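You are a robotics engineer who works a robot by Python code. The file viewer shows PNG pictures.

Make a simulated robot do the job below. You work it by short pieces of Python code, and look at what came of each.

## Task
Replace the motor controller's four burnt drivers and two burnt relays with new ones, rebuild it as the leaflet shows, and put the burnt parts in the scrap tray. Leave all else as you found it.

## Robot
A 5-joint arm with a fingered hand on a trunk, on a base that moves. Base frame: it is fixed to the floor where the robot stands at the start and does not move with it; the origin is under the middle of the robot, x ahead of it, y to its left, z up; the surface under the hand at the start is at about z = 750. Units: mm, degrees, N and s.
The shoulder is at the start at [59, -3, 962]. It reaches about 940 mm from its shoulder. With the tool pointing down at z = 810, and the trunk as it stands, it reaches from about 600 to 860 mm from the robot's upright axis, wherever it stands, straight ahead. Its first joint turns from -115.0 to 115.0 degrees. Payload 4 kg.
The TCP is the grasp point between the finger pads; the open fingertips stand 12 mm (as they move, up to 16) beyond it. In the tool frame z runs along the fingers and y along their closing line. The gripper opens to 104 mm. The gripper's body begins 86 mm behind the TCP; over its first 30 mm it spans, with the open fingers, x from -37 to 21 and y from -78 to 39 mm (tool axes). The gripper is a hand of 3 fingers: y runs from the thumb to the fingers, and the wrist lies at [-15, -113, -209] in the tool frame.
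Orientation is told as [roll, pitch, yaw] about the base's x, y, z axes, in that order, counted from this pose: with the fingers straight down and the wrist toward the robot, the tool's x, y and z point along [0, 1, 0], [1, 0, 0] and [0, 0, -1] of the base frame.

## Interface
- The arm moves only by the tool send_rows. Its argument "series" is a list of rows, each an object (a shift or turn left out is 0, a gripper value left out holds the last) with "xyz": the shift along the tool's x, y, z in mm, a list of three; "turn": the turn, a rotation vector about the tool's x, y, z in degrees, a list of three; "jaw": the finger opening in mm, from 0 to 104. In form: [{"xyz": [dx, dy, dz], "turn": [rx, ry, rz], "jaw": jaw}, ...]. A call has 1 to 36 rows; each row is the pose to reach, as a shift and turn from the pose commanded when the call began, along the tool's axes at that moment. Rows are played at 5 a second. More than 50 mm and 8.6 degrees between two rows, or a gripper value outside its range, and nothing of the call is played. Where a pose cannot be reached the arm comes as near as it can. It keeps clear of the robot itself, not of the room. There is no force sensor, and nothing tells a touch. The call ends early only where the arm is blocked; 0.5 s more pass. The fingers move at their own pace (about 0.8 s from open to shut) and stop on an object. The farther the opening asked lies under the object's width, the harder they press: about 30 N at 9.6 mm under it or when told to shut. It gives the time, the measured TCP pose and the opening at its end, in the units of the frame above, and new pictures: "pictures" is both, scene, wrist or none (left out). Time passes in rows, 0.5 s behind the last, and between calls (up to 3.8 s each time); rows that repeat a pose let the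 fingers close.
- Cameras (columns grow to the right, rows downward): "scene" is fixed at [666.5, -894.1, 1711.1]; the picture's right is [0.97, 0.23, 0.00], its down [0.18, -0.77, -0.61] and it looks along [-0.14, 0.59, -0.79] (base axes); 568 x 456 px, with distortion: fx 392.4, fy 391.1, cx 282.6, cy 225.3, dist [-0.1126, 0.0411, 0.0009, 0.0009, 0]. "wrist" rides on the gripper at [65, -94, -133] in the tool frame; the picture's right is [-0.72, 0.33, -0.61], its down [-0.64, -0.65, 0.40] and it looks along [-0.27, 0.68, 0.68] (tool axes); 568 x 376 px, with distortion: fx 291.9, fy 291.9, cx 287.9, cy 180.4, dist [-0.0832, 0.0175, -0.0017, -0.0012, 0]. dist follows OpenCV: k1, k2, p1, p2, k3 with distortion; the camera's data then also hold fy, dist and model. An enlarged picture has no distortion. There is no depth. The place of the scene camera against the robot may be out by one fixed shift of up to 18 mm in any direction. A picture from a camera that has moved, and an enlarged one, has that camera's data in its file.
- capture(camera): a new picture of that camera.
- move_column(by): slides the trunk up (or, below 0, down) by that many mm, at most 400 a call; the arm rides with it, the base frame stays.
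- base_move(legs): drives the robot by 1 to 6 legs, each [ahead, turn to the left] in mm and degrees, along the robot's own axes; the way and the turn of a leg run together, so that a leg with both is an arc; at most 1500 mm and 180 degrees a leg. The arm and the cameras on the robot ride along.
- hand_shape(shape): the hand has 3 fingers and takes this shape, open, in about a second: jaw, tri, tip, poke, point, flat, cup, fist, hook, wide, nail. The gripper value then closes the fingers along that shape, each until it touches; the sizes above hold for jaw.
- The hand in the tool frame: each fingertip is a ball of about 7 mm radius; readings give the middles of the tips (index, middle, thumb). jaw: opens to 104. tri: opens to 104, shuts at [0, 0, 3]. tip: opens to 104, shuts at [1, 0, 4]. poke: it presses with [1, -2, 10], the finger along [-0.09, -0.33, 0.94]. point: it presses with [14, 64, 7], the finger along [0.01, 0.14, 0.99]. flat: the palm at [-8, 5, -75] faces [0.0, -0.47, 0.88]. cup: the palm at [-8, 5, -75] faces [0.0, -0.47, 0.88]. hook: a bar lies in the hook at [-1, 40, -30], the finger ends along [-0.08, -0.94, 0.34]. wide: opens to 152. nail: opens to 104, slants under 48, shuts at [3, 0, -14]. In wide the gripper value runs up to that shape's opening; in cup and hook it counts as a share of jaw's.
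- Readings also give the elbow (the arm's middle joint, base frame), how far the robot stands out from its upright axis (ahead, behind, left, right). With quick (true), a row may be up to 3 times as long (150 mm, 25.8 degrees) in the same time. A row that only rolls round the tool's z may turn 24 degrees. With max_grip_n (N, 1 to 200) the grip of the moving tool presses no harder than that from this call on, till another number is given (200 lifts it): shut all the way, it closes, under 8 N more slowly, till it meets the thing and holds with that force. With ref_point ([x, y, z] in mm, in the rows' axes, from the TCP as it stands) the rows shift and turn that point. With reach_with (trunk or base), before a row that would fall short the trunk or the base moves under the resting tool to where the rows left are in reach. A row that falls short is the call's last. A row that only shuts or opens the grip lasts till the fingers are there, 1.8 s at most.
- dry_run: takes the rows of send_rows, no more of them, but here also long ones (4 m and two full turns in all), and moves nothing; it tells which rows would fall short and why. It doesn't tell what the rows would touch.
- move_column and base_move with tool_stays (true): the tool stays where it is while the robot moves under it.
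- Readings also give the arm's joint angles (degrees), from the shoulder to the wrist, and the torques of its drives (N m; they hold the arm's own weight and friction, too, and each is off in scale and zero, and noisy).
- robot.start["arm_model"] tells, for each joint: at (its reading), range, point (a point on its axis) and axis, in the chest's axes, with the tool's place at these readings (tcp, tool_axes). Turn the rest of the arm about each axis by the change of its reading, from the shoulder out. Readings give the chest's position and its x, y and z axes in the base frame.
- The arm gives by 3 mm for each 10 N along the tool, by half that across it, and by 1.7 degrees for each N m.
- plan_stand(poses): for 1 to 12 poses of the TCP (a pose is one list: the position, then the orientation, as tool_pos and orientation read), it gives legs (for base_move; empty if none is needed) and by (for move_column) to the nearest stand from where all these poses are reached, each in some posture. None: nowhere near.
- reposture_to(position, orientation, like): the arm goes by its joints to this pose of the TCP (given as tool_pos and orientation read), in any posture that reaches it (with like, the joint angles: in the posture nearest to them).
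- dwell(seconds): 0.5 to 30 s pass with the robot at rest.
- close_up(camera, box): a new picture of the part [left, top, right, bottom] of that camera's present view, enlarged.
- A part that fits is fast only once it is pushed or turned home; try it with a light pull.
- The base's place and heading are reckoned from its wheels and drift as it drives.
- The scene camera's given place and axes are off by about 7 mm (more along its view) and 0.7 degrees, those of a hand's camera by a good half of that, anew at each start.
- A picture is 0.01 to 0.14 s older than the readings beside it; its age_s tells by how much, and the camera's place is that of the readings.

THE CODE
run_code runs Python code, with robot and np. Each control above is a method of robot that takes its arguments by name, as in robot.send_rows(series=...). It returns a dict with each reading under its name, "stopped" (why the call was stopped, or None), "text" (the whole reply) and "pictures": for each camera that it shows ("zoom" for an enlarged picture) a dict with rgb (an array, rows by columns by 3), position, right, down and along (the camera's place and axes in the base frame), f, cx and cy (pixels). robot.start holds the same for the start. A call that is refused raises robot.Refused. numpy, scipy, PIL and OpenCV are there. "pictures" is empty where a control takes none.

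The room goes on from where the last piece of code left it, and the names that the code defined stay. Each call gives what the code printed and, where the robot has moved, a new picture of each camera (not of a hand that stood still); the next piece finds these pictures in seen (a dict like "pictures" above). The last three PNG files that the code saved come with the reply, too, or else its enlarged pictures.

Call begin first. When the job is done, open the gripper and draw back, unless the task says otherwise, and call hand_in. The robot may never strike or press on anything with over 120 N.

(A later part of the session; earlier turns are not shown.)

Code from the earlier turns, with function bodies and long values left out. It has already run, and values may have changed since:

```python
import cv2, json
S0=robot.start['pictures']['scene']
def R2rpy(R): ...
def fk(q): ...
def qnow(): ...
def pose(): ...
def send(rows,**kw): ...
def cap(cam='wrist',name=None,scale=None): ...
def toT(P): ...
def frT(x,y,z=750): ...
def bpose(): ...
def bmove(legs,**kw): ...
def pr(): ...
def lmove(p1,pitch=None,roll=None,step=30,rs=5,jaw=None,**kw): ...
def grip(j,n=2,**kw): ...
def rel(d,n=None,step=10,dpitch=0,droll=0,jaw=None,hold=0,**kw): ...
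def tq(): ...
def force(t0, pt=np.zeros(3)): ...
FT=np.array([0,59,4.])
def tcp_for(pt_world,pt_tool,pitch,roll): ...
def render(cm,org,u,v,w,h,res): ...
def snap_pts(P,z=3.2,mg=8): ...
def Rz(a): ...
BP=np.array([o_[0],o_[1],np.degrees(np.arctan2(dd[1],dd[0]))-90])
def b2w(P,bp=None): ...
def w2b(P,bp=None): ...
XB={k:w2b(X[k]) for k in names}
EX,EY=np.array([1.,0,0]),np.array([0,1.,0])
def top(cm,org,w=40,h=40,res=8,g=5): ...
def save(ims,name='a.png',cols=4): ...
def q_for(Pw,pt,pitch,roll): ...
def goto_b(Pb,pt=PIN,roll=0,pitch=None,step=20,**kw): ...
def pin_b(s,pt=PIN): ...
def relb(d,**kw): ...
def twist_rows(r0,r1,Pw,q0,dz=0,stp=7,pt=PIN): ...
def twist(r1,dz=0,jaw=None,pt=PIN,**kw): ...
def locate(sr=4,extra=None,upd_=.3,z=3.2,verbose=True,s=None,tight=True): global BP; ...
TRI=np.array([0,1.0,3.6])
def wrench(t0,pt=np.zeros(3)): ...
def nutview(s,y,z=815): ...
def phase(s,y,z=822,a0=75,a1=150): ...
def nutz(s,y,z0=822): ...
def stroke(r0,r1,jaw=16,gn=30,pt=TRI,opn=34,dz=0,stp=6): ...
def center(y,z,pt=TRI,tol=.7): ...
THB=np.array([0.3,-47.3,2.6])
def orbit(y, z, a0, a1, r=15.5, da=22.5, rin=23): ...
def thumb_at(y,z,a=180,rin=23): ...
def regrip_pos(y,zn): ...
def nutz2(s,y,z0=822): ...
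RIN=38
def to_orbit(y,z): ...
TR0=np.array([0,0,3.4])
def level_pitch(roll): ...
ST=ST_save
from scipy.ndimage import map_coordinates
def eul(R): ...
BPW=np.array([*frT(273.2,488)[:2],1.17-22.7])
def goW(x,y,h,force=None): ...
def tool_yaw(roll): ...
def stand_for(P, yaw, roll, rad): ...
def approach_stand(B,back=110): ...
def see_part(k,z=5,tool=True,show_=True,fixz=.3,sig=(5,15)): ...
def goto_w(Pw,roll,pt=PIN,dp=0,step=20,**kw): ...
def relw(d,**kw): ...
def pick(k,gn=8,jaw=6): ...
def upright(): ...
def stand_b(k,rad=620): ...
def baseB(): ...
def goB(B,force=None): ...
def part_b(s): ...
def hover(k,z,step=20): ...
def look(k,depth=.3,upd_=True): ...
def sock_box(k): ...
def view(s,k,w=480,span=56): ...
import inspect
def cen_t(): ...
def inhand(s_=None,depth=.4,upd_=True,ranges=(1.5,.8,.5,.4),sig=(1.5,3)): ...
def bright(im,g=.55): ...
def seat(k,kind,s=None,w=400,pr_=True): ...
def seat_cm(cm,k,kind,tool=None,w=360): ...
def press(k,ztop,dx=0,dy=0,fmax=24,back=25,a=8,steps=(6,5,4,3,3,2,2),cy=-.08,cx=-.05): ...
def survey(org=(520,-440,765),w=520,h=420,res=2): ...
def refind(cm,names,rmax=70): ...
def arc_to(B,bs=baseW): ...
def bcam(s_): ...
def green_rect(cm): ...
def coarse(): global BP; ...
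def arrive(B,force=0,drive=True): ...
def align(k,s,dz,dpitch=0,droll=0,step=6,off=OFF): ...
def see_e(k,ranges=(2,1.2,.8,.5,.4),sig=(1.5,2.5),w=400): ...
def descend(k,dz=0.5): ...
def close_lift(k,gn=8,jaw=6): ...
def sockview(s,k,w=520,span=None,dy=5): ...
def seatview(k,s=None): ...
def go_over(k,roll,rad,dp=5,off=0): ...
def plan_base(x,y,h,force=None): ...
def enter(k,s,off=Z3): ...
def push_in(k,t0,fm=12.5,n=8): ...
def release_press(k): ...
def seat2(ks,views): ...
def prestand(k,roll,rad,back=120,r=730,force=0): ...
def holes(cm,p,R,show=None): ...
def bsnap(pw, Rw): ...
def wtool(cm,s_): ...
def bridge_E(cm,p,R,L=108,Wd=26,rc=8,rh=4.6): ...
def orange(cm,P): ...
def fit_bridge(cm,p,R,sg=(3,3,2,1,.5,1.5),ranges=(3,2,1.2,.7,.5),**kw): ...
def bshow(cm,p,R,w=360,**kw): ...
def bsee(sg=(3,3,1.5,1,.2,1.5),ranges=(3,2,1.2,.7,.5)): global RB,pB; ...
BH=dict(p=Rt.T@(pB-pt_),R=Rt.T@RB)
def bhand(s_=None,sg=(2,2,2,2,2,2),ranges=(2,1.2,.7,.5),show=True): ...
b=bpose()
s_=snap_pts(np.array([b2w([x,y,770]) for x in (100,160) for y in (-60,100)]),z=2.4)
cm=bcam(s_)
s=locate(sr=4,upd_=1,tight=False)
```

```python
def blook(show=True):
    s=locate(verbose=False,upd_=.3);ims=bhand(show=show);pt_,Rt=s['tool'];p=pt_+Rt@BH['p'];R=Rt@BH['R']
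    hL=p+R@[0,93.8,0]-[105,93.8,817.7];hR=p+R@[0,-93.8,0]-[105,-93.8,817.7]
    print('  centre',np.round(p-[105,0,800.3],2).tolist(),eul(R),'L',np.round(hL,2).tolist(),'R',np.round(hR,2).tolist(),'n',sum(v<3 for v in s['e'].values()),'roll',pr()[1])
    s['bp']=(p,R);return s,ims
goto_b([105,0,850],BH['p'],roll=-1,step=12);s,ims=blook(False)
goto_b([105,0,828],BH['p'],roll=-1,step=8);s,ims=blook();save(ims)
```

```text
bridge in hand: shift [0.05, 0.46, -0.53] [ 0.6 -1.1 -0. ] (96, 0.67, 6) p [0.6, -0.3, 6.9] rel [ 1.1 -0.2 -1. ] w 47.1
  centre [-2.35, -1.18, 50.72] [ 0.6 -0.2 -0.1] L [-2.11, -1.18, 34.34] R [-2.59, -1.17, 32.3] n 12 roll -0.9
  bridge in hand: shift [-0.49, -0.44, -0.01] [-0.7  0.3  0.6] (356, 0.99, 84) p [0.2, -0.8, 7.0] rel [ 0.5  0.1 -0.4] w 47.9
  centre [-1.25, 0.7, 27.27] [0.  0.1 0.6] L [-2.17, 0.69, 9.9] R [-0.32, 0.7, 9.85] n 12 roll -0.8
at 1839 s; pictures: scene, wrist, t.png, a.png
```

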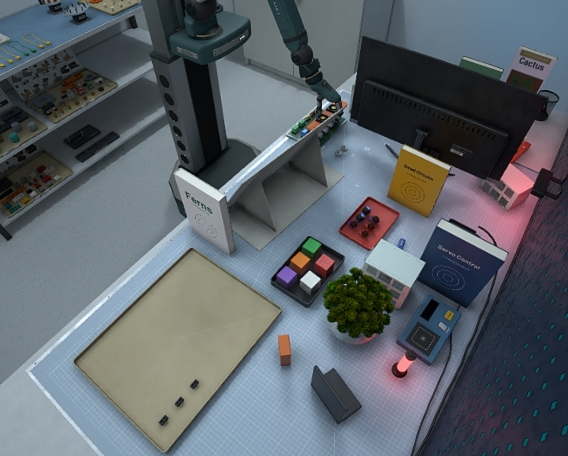

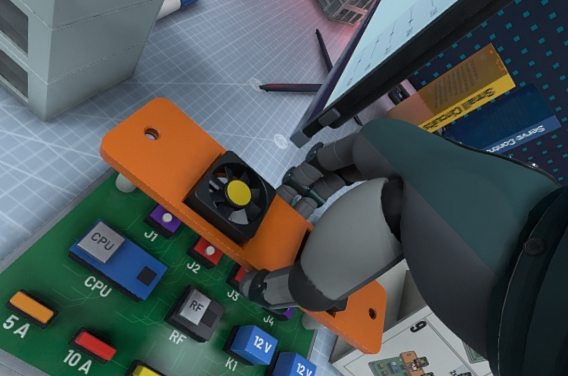

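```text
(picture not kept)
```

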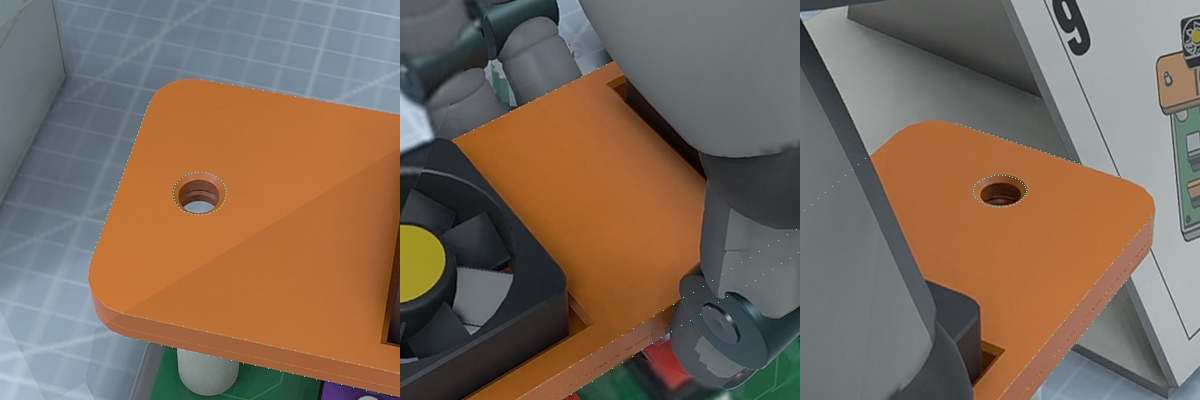

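```python
def balign(s,z,droll=0,step=4):
    p,R=s['bp'];e=np.array([105,0,z])-p
    q=qnow();a,b=pr();P0,R0_=fk(q);pw=P0+R0_@BH['p'];p1,_=tcp_for(pw+Rz(BP[2])@e,BH['p'],a,b+droll)
    return rel(p1-P0,droll=droll,step=step,hold=1)
balign(s,822.5,droll=.7);s,ims=blook(False)
balign(s,820.5);s,ims=blook();save(ims)
```

```text
bridge in hand: shift [0.18, -0.19, -0.41] [-2.1  0.5  0.2] (356, 0.98, 84) p [-0.0, -0.7, 7.4] rel [-1.6  0.7 -0.2] w 46.3
  centre [0.22, -0.12, 22.29] [-1.8  0.9  0.2] L [-0.13, -0.17, 2.0] R [0.58, -0.08, 7.78] n 12 roll -0.2
  bridge in hand: shift [0.01, -0.17, 0.19] [-1.1 -0.1 -0.2] (358, 0.98, 86) p [-0.2, -0.6, 7.2] rel [-2.7  0.6 -0.4] w 47.4
  centre [-0.36, -0.57, 19.81] [-2.8  0.8 -0.1] L [-0.35, -0.69, -2.2] R [-0.36, -0.46, 7.03] n 12 roll -0.2
at 1841 s; pictures: scene, wrist, t.png, a.png
```

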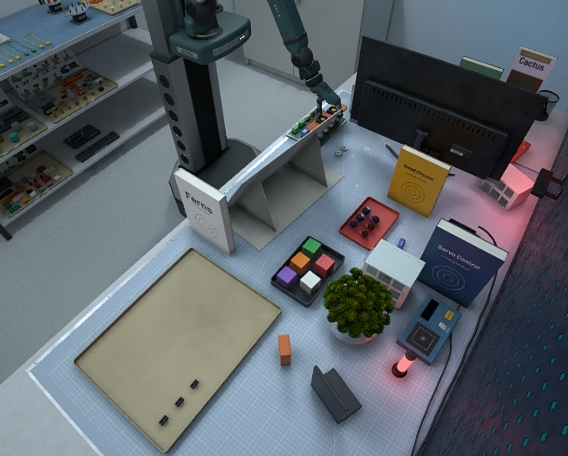

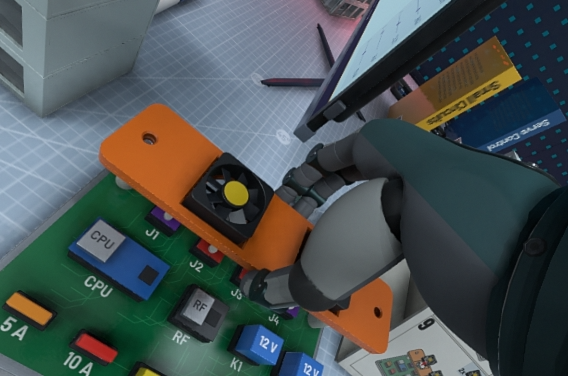

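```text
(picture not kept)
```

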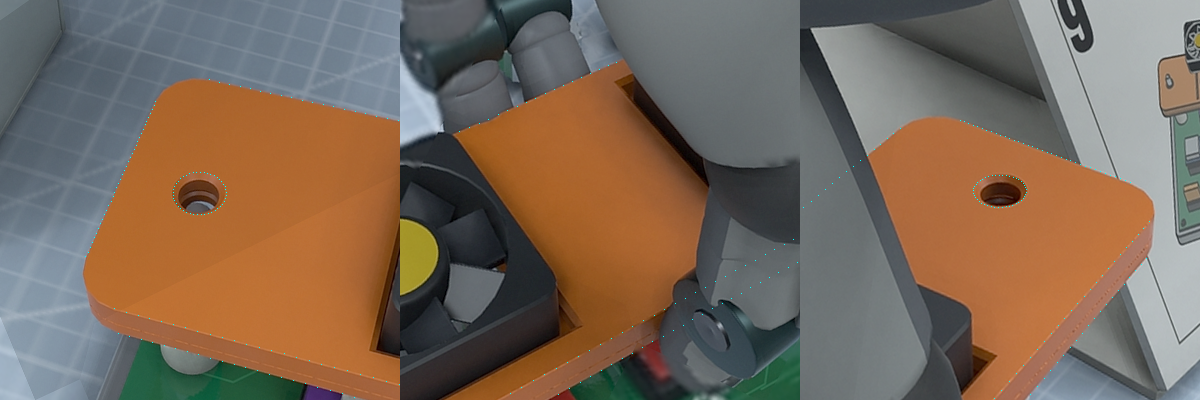

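```python
t0=tq();print(ST['fingertips']);relb([.35,.5,-3],hold=1);print(force(t0,TR0),ST['fingertips']);s,ims=blook(False)
p,R=s['bp'];e=np.array([105,0,0])-p;relb([e[0]*.7,e[1]*.7,-3],hold=1);print(force(t0,TR0),ST['fingertips']);s,ims=blook();save(ims)
```

```text
[[8.3, 29.8, 4.2], [-9.3, 29.8, 3.7], [-0.3, -32.2, 2.8]]
[ 0.1 -0.1  0.1] [[8.2, 30.0, 3.2], [-8.5, 29.2, 3.9], [-0.6, -33.4, 2.9]]
  bridge in hand: shift [-0.55, 0.26, -0.3] [ 0.5 -0.2  0.2] (355, 0.97, 83) p [0.1, -1.2, 7.5] rel [-2.2  0.4 -0.2] w 47.4
  centre [0.13, 0.33, 16.88] [-2.3  0.7  0.2] L [-0.26, 0.25, -4.27] R [0.51, 0.4, 3.22] n 10 roll -0.2
[ 0.3  0.3 -0.7] [[8.2, 30.0, 3.2], [-8.8, 30.0, 3.3], [-0.6, -33.4, 2.9]]
  bridge in hand: shift [0.17, -0.04, -0.19] [ 1.4 -0.5 -0.1] (358, 0.97, 84) p [0.0, -1.0, 7.7] rel [-0.7 -0.1 -0.3] w 47.3
  centre [-0.42, -0.29, 13.67] [-0.9  0.2  0.1] L [-0.51, -0.3, -5.2] R [-0.32, -0.27, -2.25] n 11 roll -0.2
at 1843 s; pictures: scene, wrist, t.png, a.png
```

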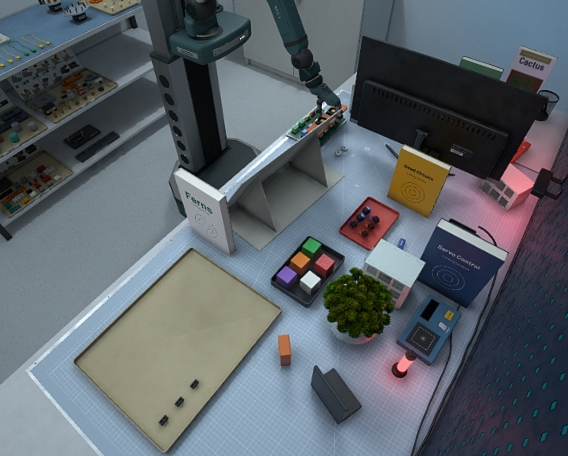

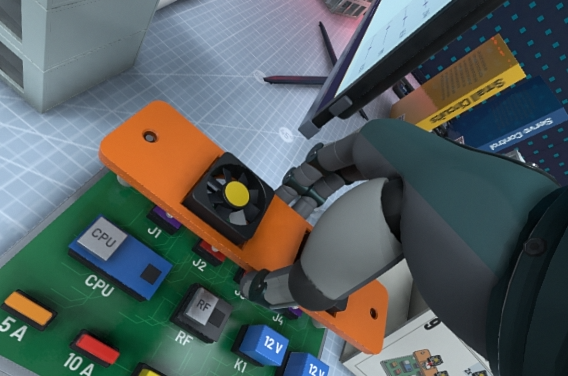

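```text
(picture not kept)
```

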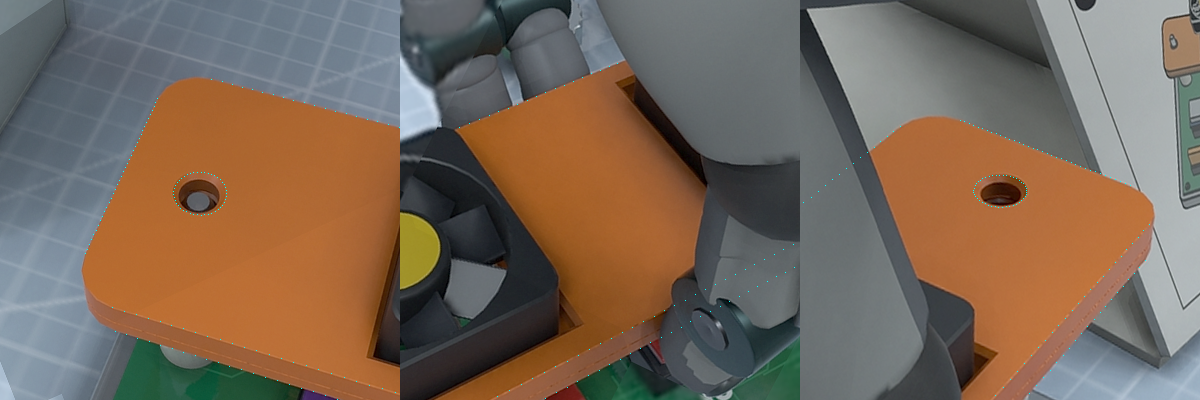

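```python
relb([.3,.2,-4],hold=1);print(force(t0,TR0));s,ims=blook(False)
for i in range(6):
    rel([0,0,-2.5]);F=force(t0,TR0);print(F,ST['tool_pos'][2])
    if F[2]<-4 or np.linalg.norm(F[:2])>6:break
s,ims=blook();save(ims)
```

```text
[ 0.1  0.2 -0.5]
  bridge in hand: shift [-0.06, -0.01, -0.25] [-1.7  0.3 -0.1] (357, 0.98, 83) p [0.0, -1.1, 7.9] rel [-2.4  0.2 -0.4] w 47.3
  centre [0.46, 0.44, 9.79] [-2.5  0.5 -0. ] L [0.44, 0.34, -11.79] R [0.48, 0.53, -3.43] n 11 roll -0.2
[-0.3  0.   0.5] 813.1
[-0.5  0.2  0.9] 810.5
[ 0.8  0.3 -1. ] 809.5
[-0.5  1.  -0. ] 808.0
[ 1.1  1.2 -5.6] 806.0
  bridge in hand: shift [-0.2, 0.03, 0.88] [ 2.4 -0.2 -0.2] (348, 0.99, 78) p [0.1, -1.3, 7.0] rel [-0.1 -0.  -0.6] w 46.3
  centre [0.2, 0.26, -0.47] [-0.2  0.2 -0.2] L [0.6, 0.26, -18.22] R [-0.2, 0.26, -17.51] n 8 roll -0.2
at 1847 s; pictures: scene, wrist, t.png, a.png
```

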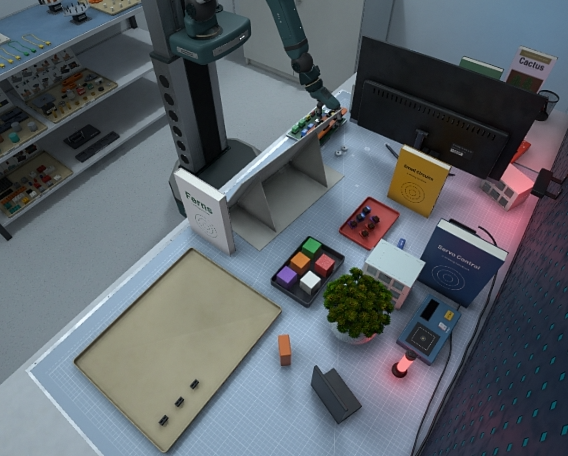

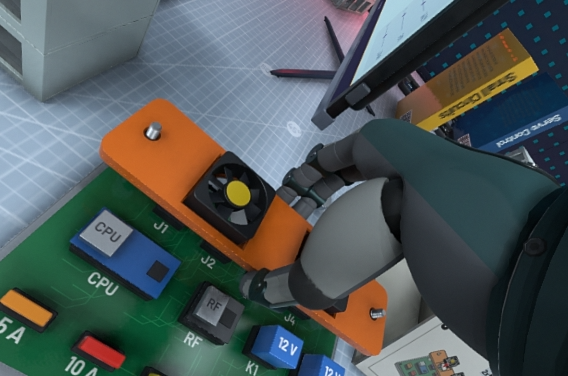

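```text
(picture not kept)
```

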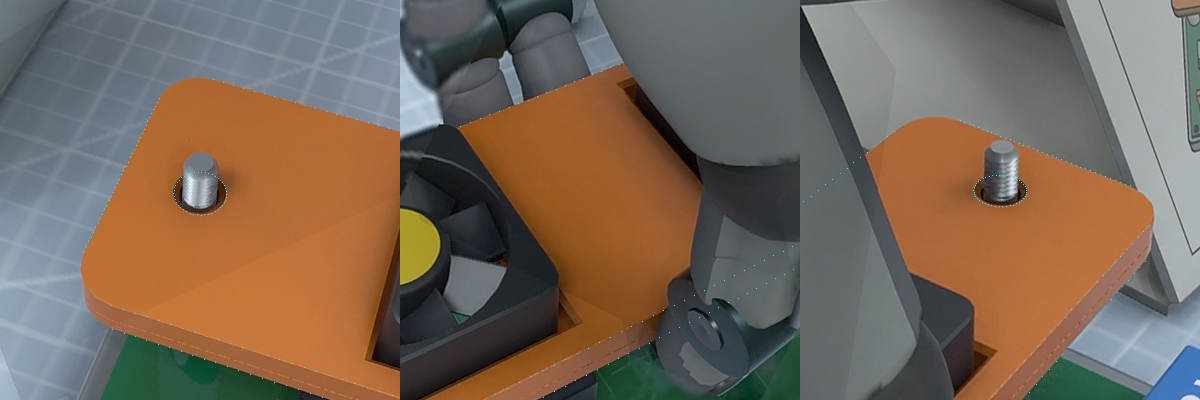

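```python
rel([0,0,1.5]);send([{'jaw':j} for j in (50,54,58,60)]);rel([0,0,35],step=8);relb([-15,-50,25],step=12,jaw=40)
s=locate(extra=[[207,-84,760],[207,-46,760]]);print(TRI,THB,RIN,FT,ST['fingertips']);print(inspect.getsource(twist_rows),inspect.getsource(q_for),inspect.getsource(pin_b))
save([top(s['cb'],np.array([207,-60,764.]),110,70,8,g=10)])
```

```text
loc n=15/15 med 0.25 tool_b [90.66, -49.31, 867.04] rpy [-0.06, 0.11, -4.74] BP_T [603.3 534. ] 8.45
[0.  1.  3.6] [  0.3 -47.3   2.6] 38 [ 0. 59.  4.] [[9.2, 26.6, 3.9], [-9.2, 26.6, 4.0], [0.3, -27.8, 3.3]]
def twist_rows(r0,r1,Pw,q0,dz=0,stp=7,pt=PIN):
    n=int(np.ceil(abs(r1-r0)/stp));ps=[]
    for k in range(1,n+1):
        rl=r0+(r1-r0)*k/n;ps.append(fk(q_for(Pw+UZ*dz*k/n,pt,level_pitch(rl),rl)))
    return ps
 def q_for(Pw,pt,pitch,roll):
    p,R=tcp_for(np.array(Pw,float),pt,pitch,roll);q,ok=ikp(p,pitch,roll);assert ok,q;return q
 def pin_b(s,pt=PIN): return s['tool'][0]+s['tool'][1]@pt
at 1851 s; pictures: scene, wrist, t.png, a.png
```

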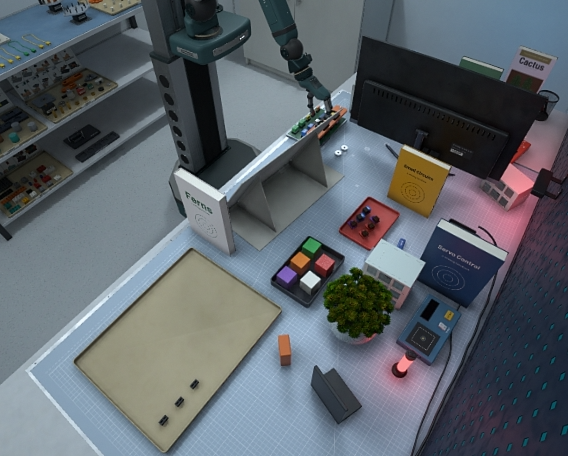

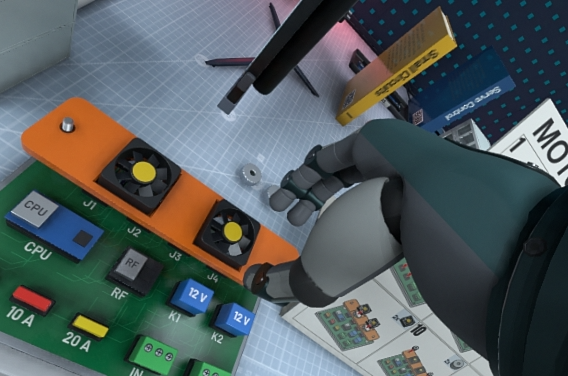

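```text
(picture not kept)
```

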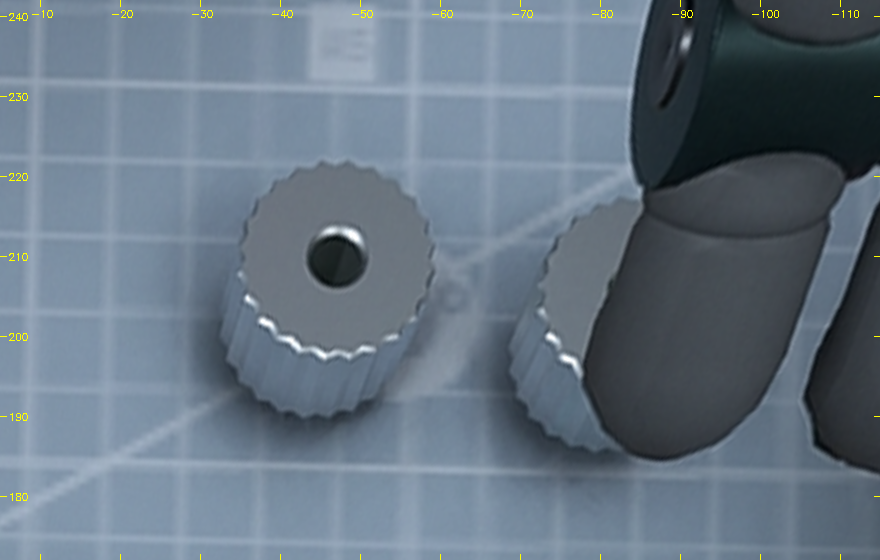

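```python
def ray_z(cm,uv,z):
    K=np.array([[cm['f'],0,cm['cx']],[0,cm.get('fy',cm['f']),cm['cy']],[0,0,1]]);xy=cv2.undistortPoints(np.array([[uv]],'f8'),K,np.array(cm.get('dist',[0,0,0,0,0]),float))[0,0]
    d=np.array(cm['right'])*xy[0]+np.array(cm['down'])*xy[1]+np.array(cm['along']);c=np.array(cm['position']);return c+d*(z-c[2])/d[2]
for uv,z in (((343,111),1025),((222,205),1025),((343,173),750),((258,250),750)):
    P=toT(ray_z(S0,uv,z));print(uv,P,np.round(w2b(frT(*P),BPW)))
w=cap('wrist');wb=dict(w,position=s['cb']['position'],right=s['cb']['right'],down=s['cb']['down'],along=s['cb']['along'])
print('corner',ray_z(wb,(281,316),750))
hp=np.array([[x,y,z] for x in (-37,21) for y in (-78,39) for z in (-86,-116)]+[[-15-45,-113,-209],[-15+45,-113,-209],[-15,-68,-209],[65+20,-94,-133],[-28,50,-50],[24,50,-50]],float)
for y in (-93.8,93.8):
  for rl in (-40,-30,-20,0,20,30):
    q=q_for(b2w([105,y,818]),TRI,level_pitch(rl),rl);p,R=fk(q);P=np.array([w2b(p+R@h) for h in hp]);i=P[:,1].argmin() if y<0 else P[:,1].argmax()
    k=P[:,0]>85;j=np.where(k)[0][P[k,1].argmin() if y<0 else P[k,1].argmax()]
    print(y,rl,'extreme',np.round(P[i]),'rear part',np.round(P[j]),'max x %.0f'%P[:,0].max())
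```

```text
(343, 111) [ 546.8  299.4 1025. ] [ 270. -194. 1025.]
(222, 205) [ 503.  -175.1 1025. ] [ 216. -668. 1025.]
(343, 173) [561.7 337.7 750. ] [ 285. -156.  750.]
(258, 250) [522.2 -87.3 750. ] [ 237. -580.  750.]
corner [  90.4 -145.   750. ]
-93.8 -40 extreme [  30. -120.  915.] rear part [150. -74. 878.] max x 150
-93.8 -30 extreme [  31. -121.  915.] rear part [155. -89. 878.] max x 155
-93.8 -20 extreme [  -6. -122. 1039.] rear part [ 145. -105.  913.] max x 156
-93.8 0 extreme [ 136. -136.  908.] rear part [ 136. -136.  908.] max x 157
-93.8 20 extreme [ 112. -166.  927.] rear part [ 112. -166.  927.] max x 154
-93.8 30 extreme [  94. -176.  919.] rear part [  94. -176.  919.] max x 148
93.8 -40 extreme [ 83. 173. 915.] rear part [ 92. 163. 889.] max x 141
93.8 -30 extreme [102. 164. 924.] rear part [102. 164. 924.] max x 150
93.8 -20 extreme [118. 152. 930.] rear part [118. 152. 930.] max x 156
93.8 0 extreme [ -3. 162. 955.] rear part [149. 126. 872.] max x 158
93.8 20 extreme [ 18. 160. 970.] rear part [155.  99. 875.] max x 155
93.8 30 extreme [ 23. 154. 975.] rear part [154.  85. 877.] max x 154
at 1851 s; pictures: none, as the robot has not moved
```

```python
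def nutfind(cm,c,z,rg=5,show=None):
    im=render(cm,np.array([c[0],c[1],z]),-EY,EX,44,44,8);g=np.sqrt(cv2.GaussianBlur(im.astype('f4'),(0,0),1)+4).mean(2)
    gx=cv2.Sobel(g,cv2.CV_32F,1,0);gy=cv2.Sobel(g,cv2.CV_32F,0,1);th=np.radians(np.arange(0,360,5));c_,s_=np.cos(th),np.sin(th)
    def sc(x,y):
        t=0
        for r,w in ((3.0,.5),(3.7,.7),(11.7,1.5)):
            X=175.5+8*(x+r*c_);Y=175.5+8*(y+r*s_);a=map_coordinates(gx,[Y,X],order=1,mode='nearest')*c_+map_coordinates(gy,[Y,X],order=1,mode='nearest')*s_;t+=w*np.sqrt(abs(a)).mean()
        return t
    G=np.arange(-rg,rg+.01,.3);b=max((sc(x,y),x,y) for x in G for y in G);G=np.arange(-.3,.31,.1);b=max((sc(b[1]+x,b[2]+y),b[1]+x,b[2]+y) for x in G for y in G)
    if show is not None:
        im=bright(im,.8)
        for r in (3.7,12): cv2.circle(im,(int(round(175.5+8*b[1])),int(round(175.5+8*b[2]))),int(8*r),(255,255,0),1)
        show.append(im)
    return np.array([c[0]-b[2],c[1]-b[1],z])
def nut_pick(c):
    ims=[];c=np.array([c[0],c[1],764.])
    goto_b([c[0],c[1],862],TRI,jaw=38);goto_b(c+[0,0,45],TRI,step=12)
    s=locate(extra=[c],verbose=False);c=nutfind(s['cb'],c,764,show=ims);e=c+[0,0,14]-pin_b(s,TRI);print(c,e,sum(v<3 for v in s['e'].values()));assert np.linalg.norm(e[:2])<6
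    t0=tq();relb(e,step=8,hold=1);s=locate(extra=[c],verbose=False);c=nutfind(s['cb'],c,764,show=ims);e=c+[0,0,-4]-pin_b(s,TRI);print(c,e,force(t0,TRI),sum(v<3 for v in s['e'].values()));assert np.linalg.norm(e[:2])<4
    relb(e,step=5,hold=1);s=locate(extra=[c],verbose=False);c=nutfind(s['cb'],c,764,show=ims);e=c+[0,0,-4]-pin_b(s,TRI);print(c,e,force(t0,TRI),sum(v<3 for v in s['e'].values()));save(ims);return c,e
c,e=nut_pick([210,-47])
```

```text
Traceback (most recent call last):
  File "code236", line 21, in <module>
    c,e=nut_pick([210,-47])
        ~~~~~~~~^^^^^^^^^^^
  File "code236", line 18, in nut_pick
    s=locate(extra=[c],verbose=False);c=nutfind(s['cb'],c,764,show=ims);e=c+[0,0,14]-pin_b(s,TRI);print(c,e,sum(v<3 for v in s['e'].values()));assert np.linalg.norm(e[:2])<6
  File "code59", line 14, in locate
    xy,sc=match(cm,XB[k],TM[k],-EY,EX,r)
          ~~~~~^^^^^^^^^^^^^^^^^^^^^^^^^
  File "code50", line 6, in match
    h,w=tmpl.shape;im=hp(render(cm,P,u,v,w/RES+2*sr+4,h/RES+2*sr+4,RES))[10:-10,10:-10]
                      ~~^^^^^^^^^^^^^^^^^^^^^^^^^^^^^^^^^^^^^^^^^^^^^^^^
TypeError: 'numpy.ndarray' object is not callable
at 1854 s; pictures: scene, wrist, t.png
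```

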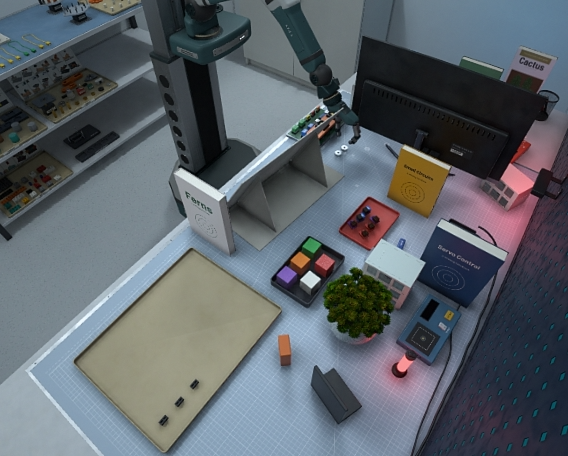

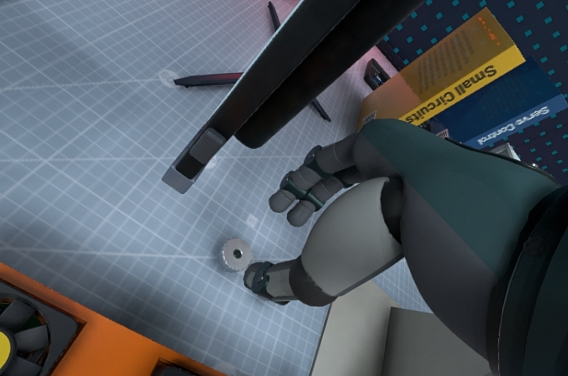

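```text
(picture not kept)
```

```python
import linecache,re
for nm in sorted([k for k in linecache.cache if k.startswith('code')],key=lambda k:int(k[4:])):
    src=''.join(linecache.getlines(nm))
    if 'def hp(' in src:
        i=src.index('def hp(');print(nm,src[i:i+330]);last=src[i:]
m=re.match(r'def hp\(.*\n(?:[ \t]+.*\n)*',last);exec(m.group(0));print(hp)
```

```text
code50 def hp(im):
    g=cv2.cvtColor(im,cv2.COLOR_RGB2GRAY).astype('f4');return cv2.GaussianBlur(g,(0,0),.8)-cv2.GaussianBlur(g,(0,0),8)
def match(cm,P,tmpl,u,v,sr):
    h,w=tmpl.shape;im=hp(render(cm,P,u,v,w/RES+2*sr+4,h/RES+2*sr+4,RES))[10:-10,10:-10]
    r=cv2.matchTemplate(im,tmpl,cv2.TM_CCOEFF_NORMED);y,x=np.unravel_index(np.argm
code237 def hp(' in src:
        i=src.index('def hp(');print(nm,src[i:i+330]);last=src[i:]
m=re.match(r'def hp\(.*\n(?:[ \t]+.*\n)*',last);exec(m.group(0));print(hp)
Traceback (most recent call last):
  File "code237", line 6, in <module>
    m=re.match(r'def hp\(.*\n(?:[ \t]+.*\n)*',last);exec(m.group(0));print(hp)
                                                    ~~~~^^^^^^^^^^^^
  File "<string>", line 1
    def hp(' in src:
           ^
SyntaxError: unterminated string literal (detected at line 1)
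at 1854 s; pictures: none, as the robot has not moved
```

```python
def hp(im):
    g=cv2.cvtColor(im,cv2.COLOR_RGB2GRAY).astype('f4');return cv2.GaussianBlur(g,(0,0),.8)-cv2.GaussianBlur(g,(0,0),8)
def ksnap(c):
    s_=snap_pts(np.array([b2w(c)]),z=5,mg=30);cm=bcam(s_);return dict(cb=cm,tool=wtool(cm,s_)[:2])
def nut_pick(c,go=True):
    ims=[];c=np.array([c[0],c[1],764.])
    if go: goto_b([c[0],c[1],862],TRI,jaw=38);goto_b(c+[0,0,45],TRI,step=12)
    s=ksnap(c);c=nutfind(s['cb'],c,764,show=ims);e=c+[0,0,14]-pin_b(s,TRI);print(c,e);assert np.linalg.norm(e[:2])<6
    t0=tq();relb(e,step=8,hold=1);s=ksnap(c);c=nutfind(s['cb'],c,764,show=ims);e=c+[0,0,-4]-pin_b(s,TRI);print(c,e,force(t0,TRI));save(ims);assert np.linalg.norm(e[:2])<4
    relb(e,step=5,hold=1);s=ksnap(c);c=nutfind(s['cb'],c,764,show=ims);e=c+[0,0,-4]-pin_b(s,TRI);print(c,e,force(t0,TRI));save(ims);return c,e
c,e=nut_pick([210,-47],go=False)
```

```text
[209.6 -47.7 764. ] [ -0.7   1.2 -31.2]
[208.9 -46.7 764. ] [ -0.1  -0.5 -18.1] [-0.9 -0.4  0.9]
[210.3 -47.6 764. ] [ 0.5 -0.1 -1.1] [ 0.3 -0.4 -0.5]
at 1857 s; pictures: scene, wrist, t.png, a.png
```

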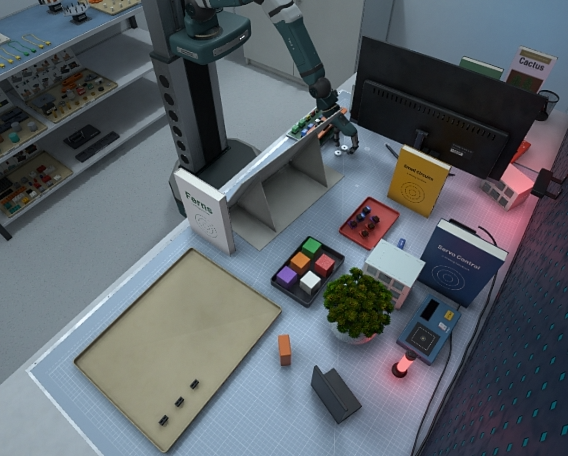

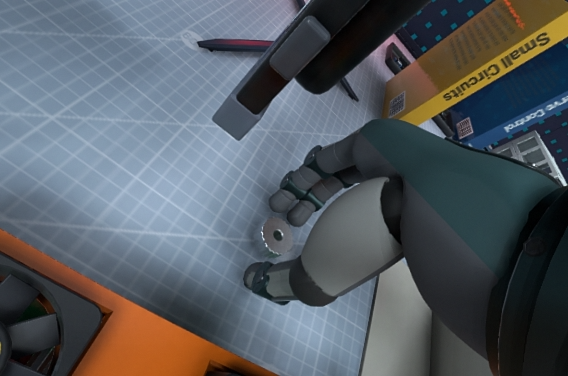

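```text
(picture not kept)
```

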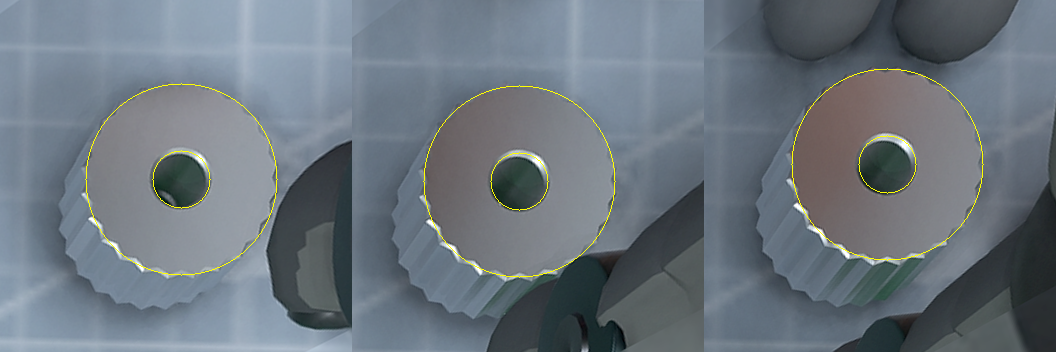

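```python
def nut_close(c,e):
    relb(e*[.6,.6,.9],hold=1);t0=tq();grip(16,7,max_grip_n=15);print(force(t0,TRI),ST['gripper_width'],ST['fingertips']);ims=[]
    s=ksnap(c);c=nutfind(s['cb'],c,764,show=ims);pt_,Rt=s['tool'];NH=Rt.T@(c-pt_);print(c,'nut top in tool',NH)
    rel([0,0,25],step=6);s=ksnap(c+[0,0,25]);g=s['tool'][0]+s['tool'][1]@NH;c2=nutfind(s['cb'],g,g[2],show=ims);print('after lift',c2-g,ST['gripper_width']);save(ims);return s['tool'][1].T@(c2-s['tool'][0])
NH=nut_close(c,e);print(NH)
```

```text
[-0.6 -0.   0.7] 19.3 [[9.2, 15.8, 4.2], [-8.8, 15.8, 4.9], [-0.6, -17.6, 2.2]]
[209.7 -47.6 764. ] nut top in tool [-0.9  1.6 -0.5]
after lift [ 0.  -0.3  0. ] 19.5
[-1.2  1.6 -0.5]
at 1861 s; pictures: scene, wrist, t.png, a.png
```

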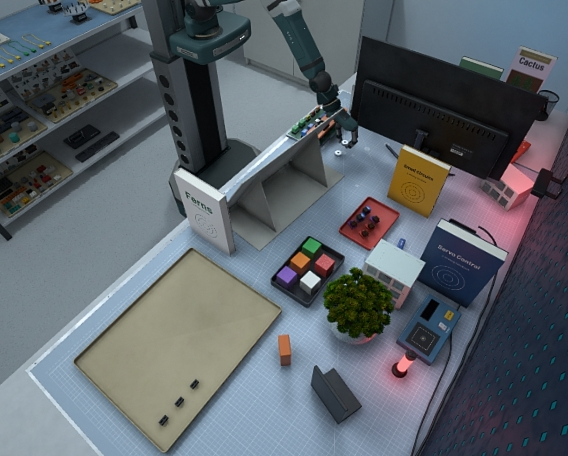

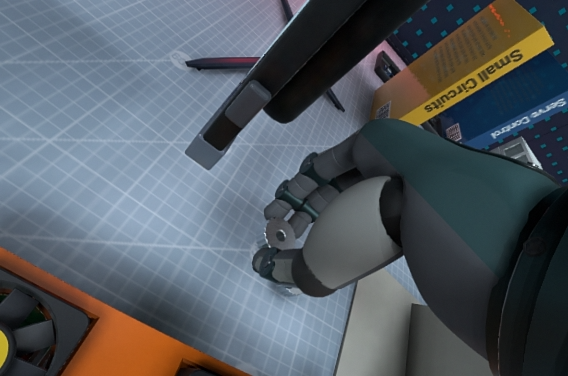

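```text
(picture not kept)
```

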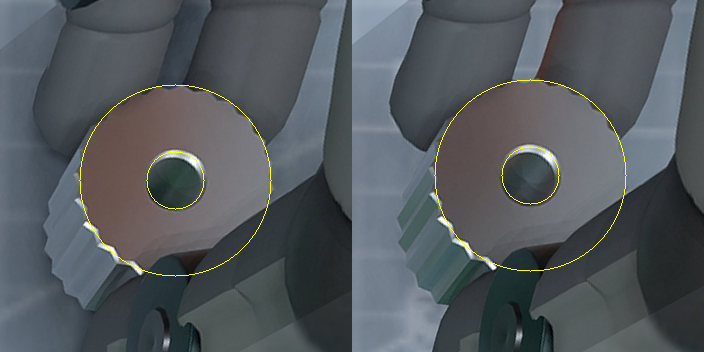

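```python
def nut_see(y,show=None,rg=3):
    global NH
    g=w2b(pose()[0]+pose()[1]@NH);s=locate(extra=[g],verbose=False);pt_,Rt=s['tool'];g=pt_+Rt@NH
    z_=snap_pts(np.array([b2w(g)]),z=6,mg=25);cm=dict(s['cb'],rgb=z_['rgb']);c=nutfind(cm,g,g[2],rg=rg,show=show);NH=Rt.T@(c-pt_)
    print('  nut top',np.round(c-[105,y,822],2).tolist(),'NH',np.round(NH,1).tolist(),'n',sum(v<3 for v in s['e'].values()),'rpy',np.round(R2rpy(Rt),1).tolist(),'w',ST['gripper_width']);s['nut']=c;s['zoom']=cm;return s
y=93.8
goto_b([209,-47,868],NH,step=15);goto_b([92,-47,868],NH,step=20);goto_b([92,y,868],NH,step=20);goto_b([105,y,845],NH,step=10)
ims=[];s=nut_see(y,ims);relb(np.array([105,y,834.5])-s['nut'],step=5,hold=1);s=nut_see(y,ims);save(ims)
```

```text
nut top [0.99, 0.79, 24.27] NH [-0.8, 1.3, -0.5] n 6 rpy [0.3, -0.2, 9.4] w 19.2
  nut top [0.03, 0.45, 12.8] NH [-0.8, 1.3, -0.5] n 6 rpy [0.2, -0.3, 9.4] w 19.2
at 1869 s; pictures: scene, wrist, t.png, a.png
```

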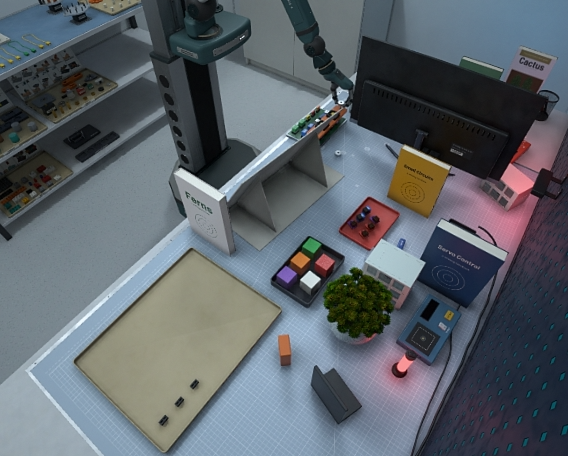

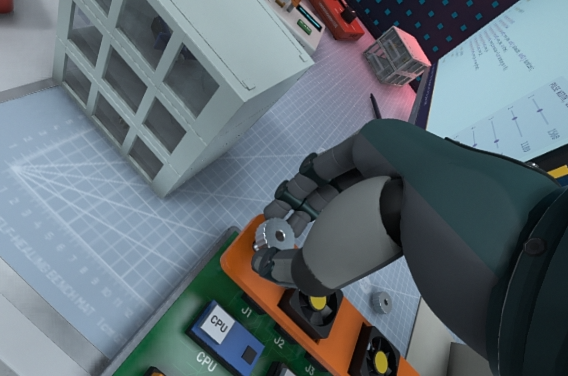

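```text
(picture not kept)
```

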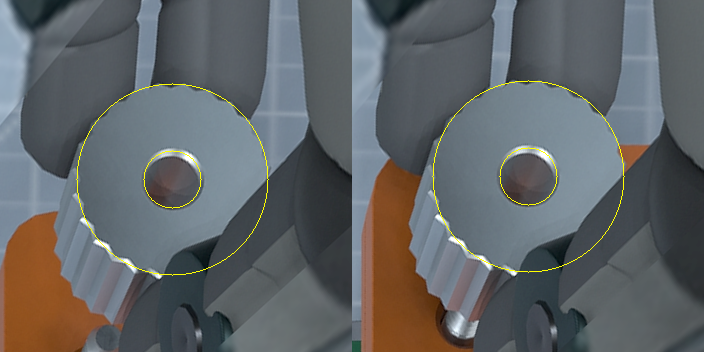

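```python
t0=tq();relb([0,-.3,-3],hold=1);print(force(t0,TRI))
for i in range(6):
    rel([0,0,-1.5]);F=force(t0,TRI);print(F,ST['tool_pos'][2])
    if F[2]<-3.5:break
ims=[];s=nut_see(y,ims);ims.append(nutview(s,y,z=817));save(ims)
```

```text
[-0.2  0.1  0.1]
[ 0.1  0.3 -0.3] 830.5
[-0.3  0.2 -0.7] 828.5
[-0.3 -0.1 -0.3] 827.2
[-0.5 -0.  -0.3] 825.0
[-1.3  0.6 -0.3] 823.7
[-1.1 -1.1 -2. ] 823.5
  nut top [1.0, -0.06, 2.68] NH [-0.9, 1.9, -0.5] n 6 rpy [0.2, -0.3, 9.4] w 19.3
at 1873 s; pictures: scene, wrist, t.png, a.png
```

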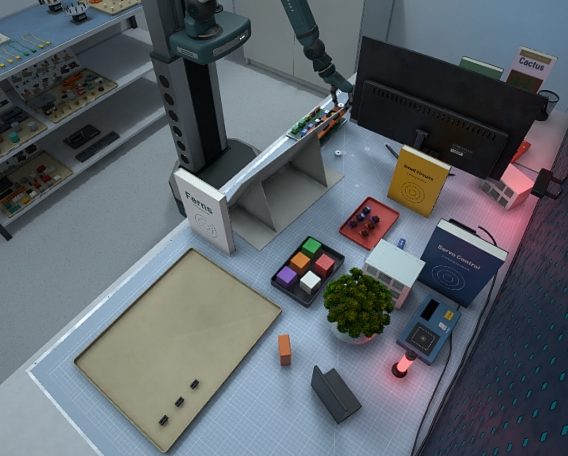

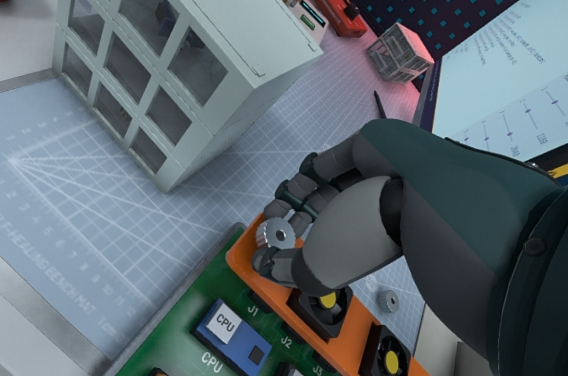

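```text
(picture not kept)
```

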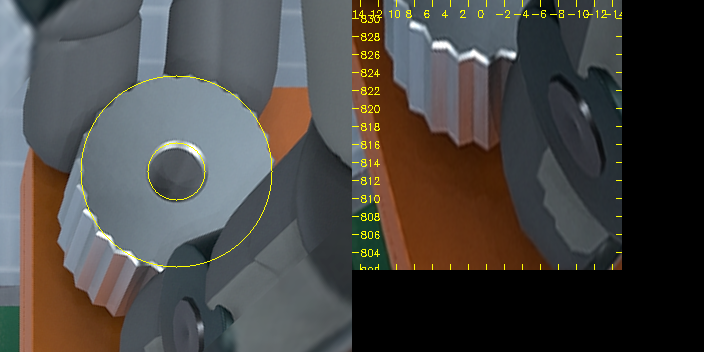

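```python
twist(14,pt=TRI);print(wrench(t0,TRI),ST['gripper_width']);grip(36,3);twist(0,pt=TRI)
s=locate(extra=[[105,y,822]]);print(nutz(s,y,825),nutz2(s,y,825));ims=[nutview(s,y,z=817)];print(nutfind(s['cb'],[105,y],826,show=ims));save(ims)
```

```text
[ -0.5  -1.3  -3.  -69.6] 19.4
loc n=6/6 med 0.18 tool_b [103.62, 94.03, 822.53] rpy [-0.01, -0.3, 9.64] BP_T [603.3 534.2] 8.46
825.08 824.8
[104.8  94.  826. ]
at 1876 s; pictures: scene, wrist, t.png, a.png
```

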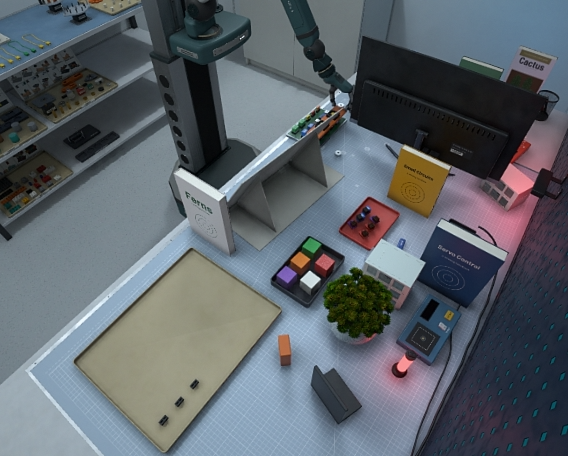

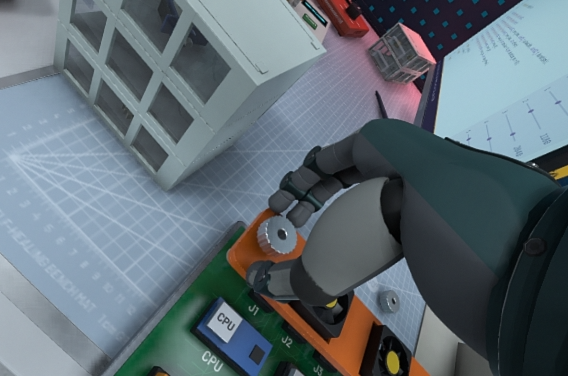

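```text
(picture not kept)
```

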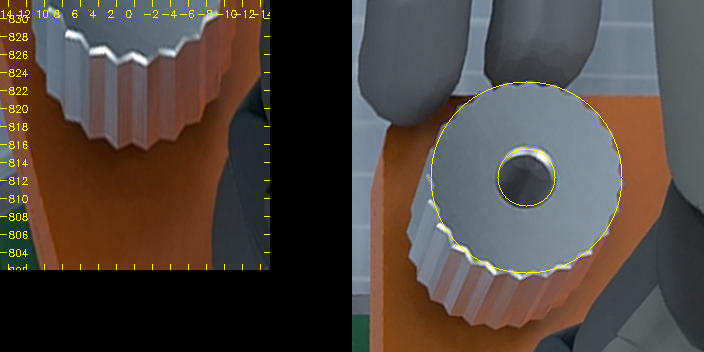

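```python
center(y,821.3)
for i in range(4):
    r=stroke(-24,28,dz=-.5);print(r)
    if r is None:break
    rel([0,0,.5])
s=center(y,821.3);s=locate(extra=[[105,y,822]]);print(nutz(s,y,825),nutz2(s,y,825));ims=[nutview(s,y,z=817)];print(nutfind(s['cb'],[105,y],825.6,show=ims));save(ims)
```

```text
(19.3, 19.1, array([-2.1, -2. ,  1.8, 83. ]))
(18.6, 18.4, array([-1.1, -2. , -0.7, -3.6]))
(20.9, 22.2, array([-0.8,  1.1,  1.3, 74.9]))
(18.2, 17.7, array([ -0.7,  -1.8,  -1.3, -28.6]))
loc n=6/6 med 0.29 tool_b [104.21, 93.55, 824.25] rpy [-0.09, -0.03, 9.64] BP_T [603.2 534.3] 8.46
824.6 824.27
[104.7  94.1 825.6]
at 1910 s; pictures: scene, wrist, t.png, a.png
```

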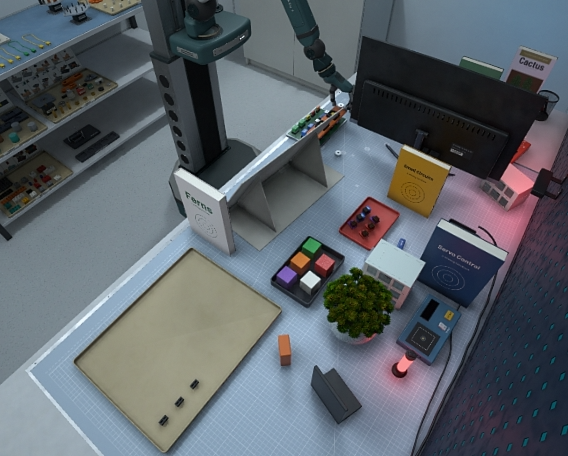

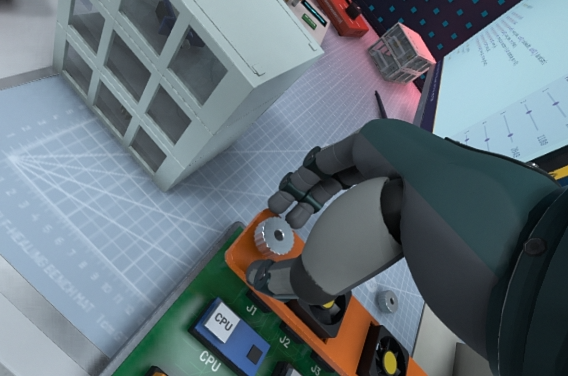

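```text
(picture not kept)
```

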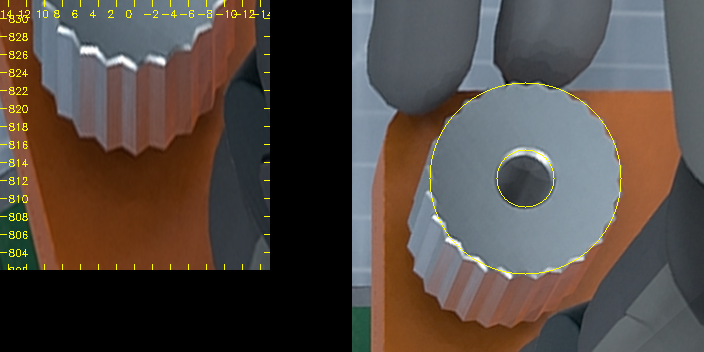

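```python
s=to_orbit(y,820);z0=nutz(s,y,824.5);print(z0,nutz2(s,y,824.5),BP);t0=tq()
r=orbit(y,820,180,180-360,r=11.5,da=24,rin=RIN);print(r['stopped'],force(t0,THB))
s=locate(extra=[[105,y,822]]);print(nutz(s,y,823.5),nutz2(s,y,823.5),BP);save([nutview(s,y,z=817)])
```

```text
824.47 824.4 [762.7 260.1 -14.2]
None [ 0.9  0.4 -1.5]
loc n=3/3 med 0.39 tool_b [113.95, 102.28, 823.02] rpy [0.03, -0.3, 10.26] BP_T [603.2 534.3] 8.46
823.89 823.67 [762.7 260.1 -14.2]
at 1919 s; pictures: scene, wrist, t.png, a.png
```

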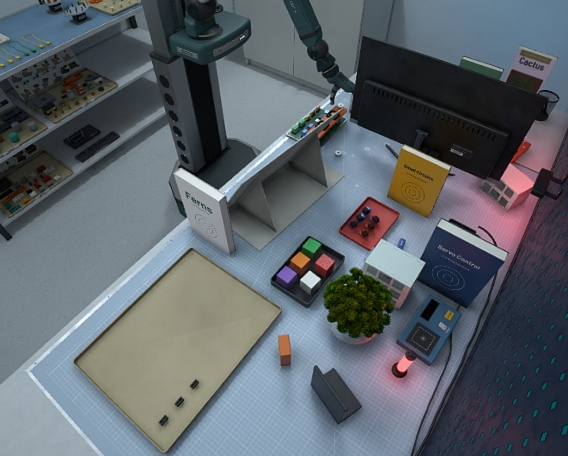

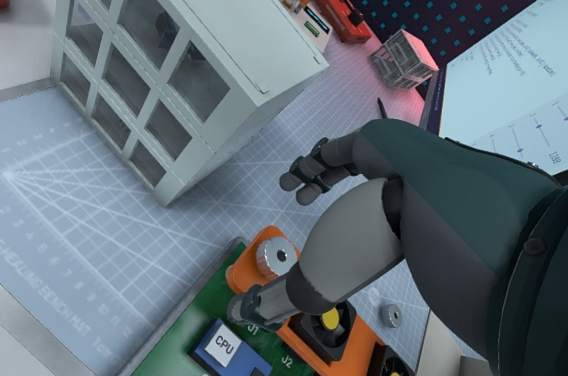

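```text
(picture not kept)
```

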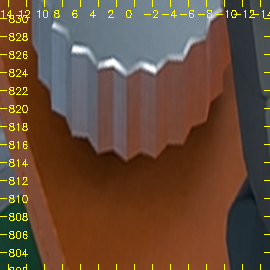

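```python
def run_down(y,zn,stop=822.2,n=4):
    for i in range(n):
        zt=zn-4.6;thumb_at(y,zt,rin=RIN);r=orbit(y,zt,180,180-360,r=11.5,da=24,rin=RIN)
        s=locate(extra=[[105,y,822]],verbose=False);a,b=nutz(s,y,zn-.8),nutz2(s,y,zn-.8);print(r['stopped'],a,b,sum(v<3 for v in s['e'].values()),np.round(pin_b(s,THB)-w2b(pose()[0]+pose()[1]@THB),1));zn=(a+b)/2
        if r['stopped'] or zn<stop:break
    save([nutview(s,y,z=817)]);return zn
zn=run_down(y,823.8)
```

```text
None 823.07 823.0 3 [-0.5 -0.   0.1]
None 822.37 822.38 3 [-0.3  0.2  0.4]
None 821.42 821.57 3 [-0.1  1.2  1.1]
at 1932 s; pictures: scene, wrist, t.png, a.png
```

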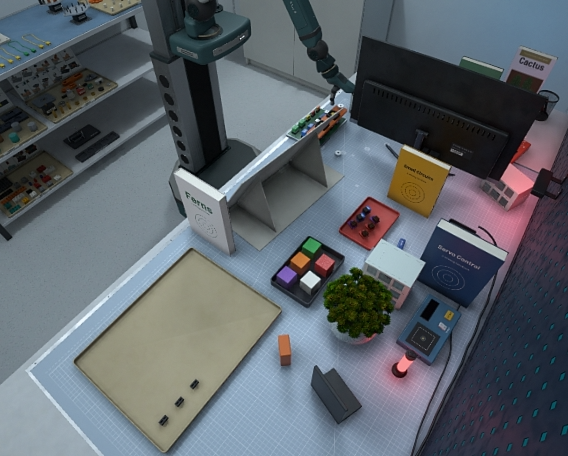

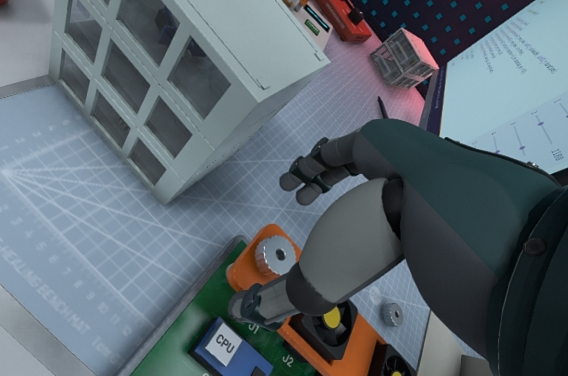

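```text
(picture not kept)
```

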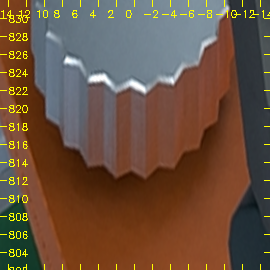

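```python
s=regrip_pos(y,822.3)
def nstat(y,z=821.3):
    s=locate(extra=[[105,y,822]],verbose=False);print('   z',nutz(s,y,z),nutz2(s,y,z),'phase',phase(s,y),'n',sum(v<3 for v in s['e'].values()),'off',np.round(pin_b(s,TRI)-[105,y,818.3],1));return s
nstat(y)
for i in range(3):
    r=stroke(-22,26,jaw=14);print(r)
    if r is None:break
    twist(0,pt=TRI);s=nstat(y);center(y,818.1)
save([nutview(s,y,z=817)])
```

```text
z 821.51 821.65 phase 1.2 n 6 off [-0.8  0.4  0.3]
(18.5, 19.3, array([  0.4,  -2.6,  -3.2, -76.6]))
   z 821.44 821.45 phase 9.8 n 6 off [0.1 1.  0.3]
(18.1, 18.3, array([  1. ,  -3.1,  -2. , -56.2]))
   z 821.35 821.4 phase 7.6 n 6 off [-0.2 -1.1 -0.5]
(17.8, 17.3, array([ -0.7,  -1.9,  -2. , -89.6]))
   z 821.24 821.3 phase 7.0 n 6 off [ 0.4  0.8 -0.3]
at 1963 s; pictures: scene, wrist, t.png, a.png
```

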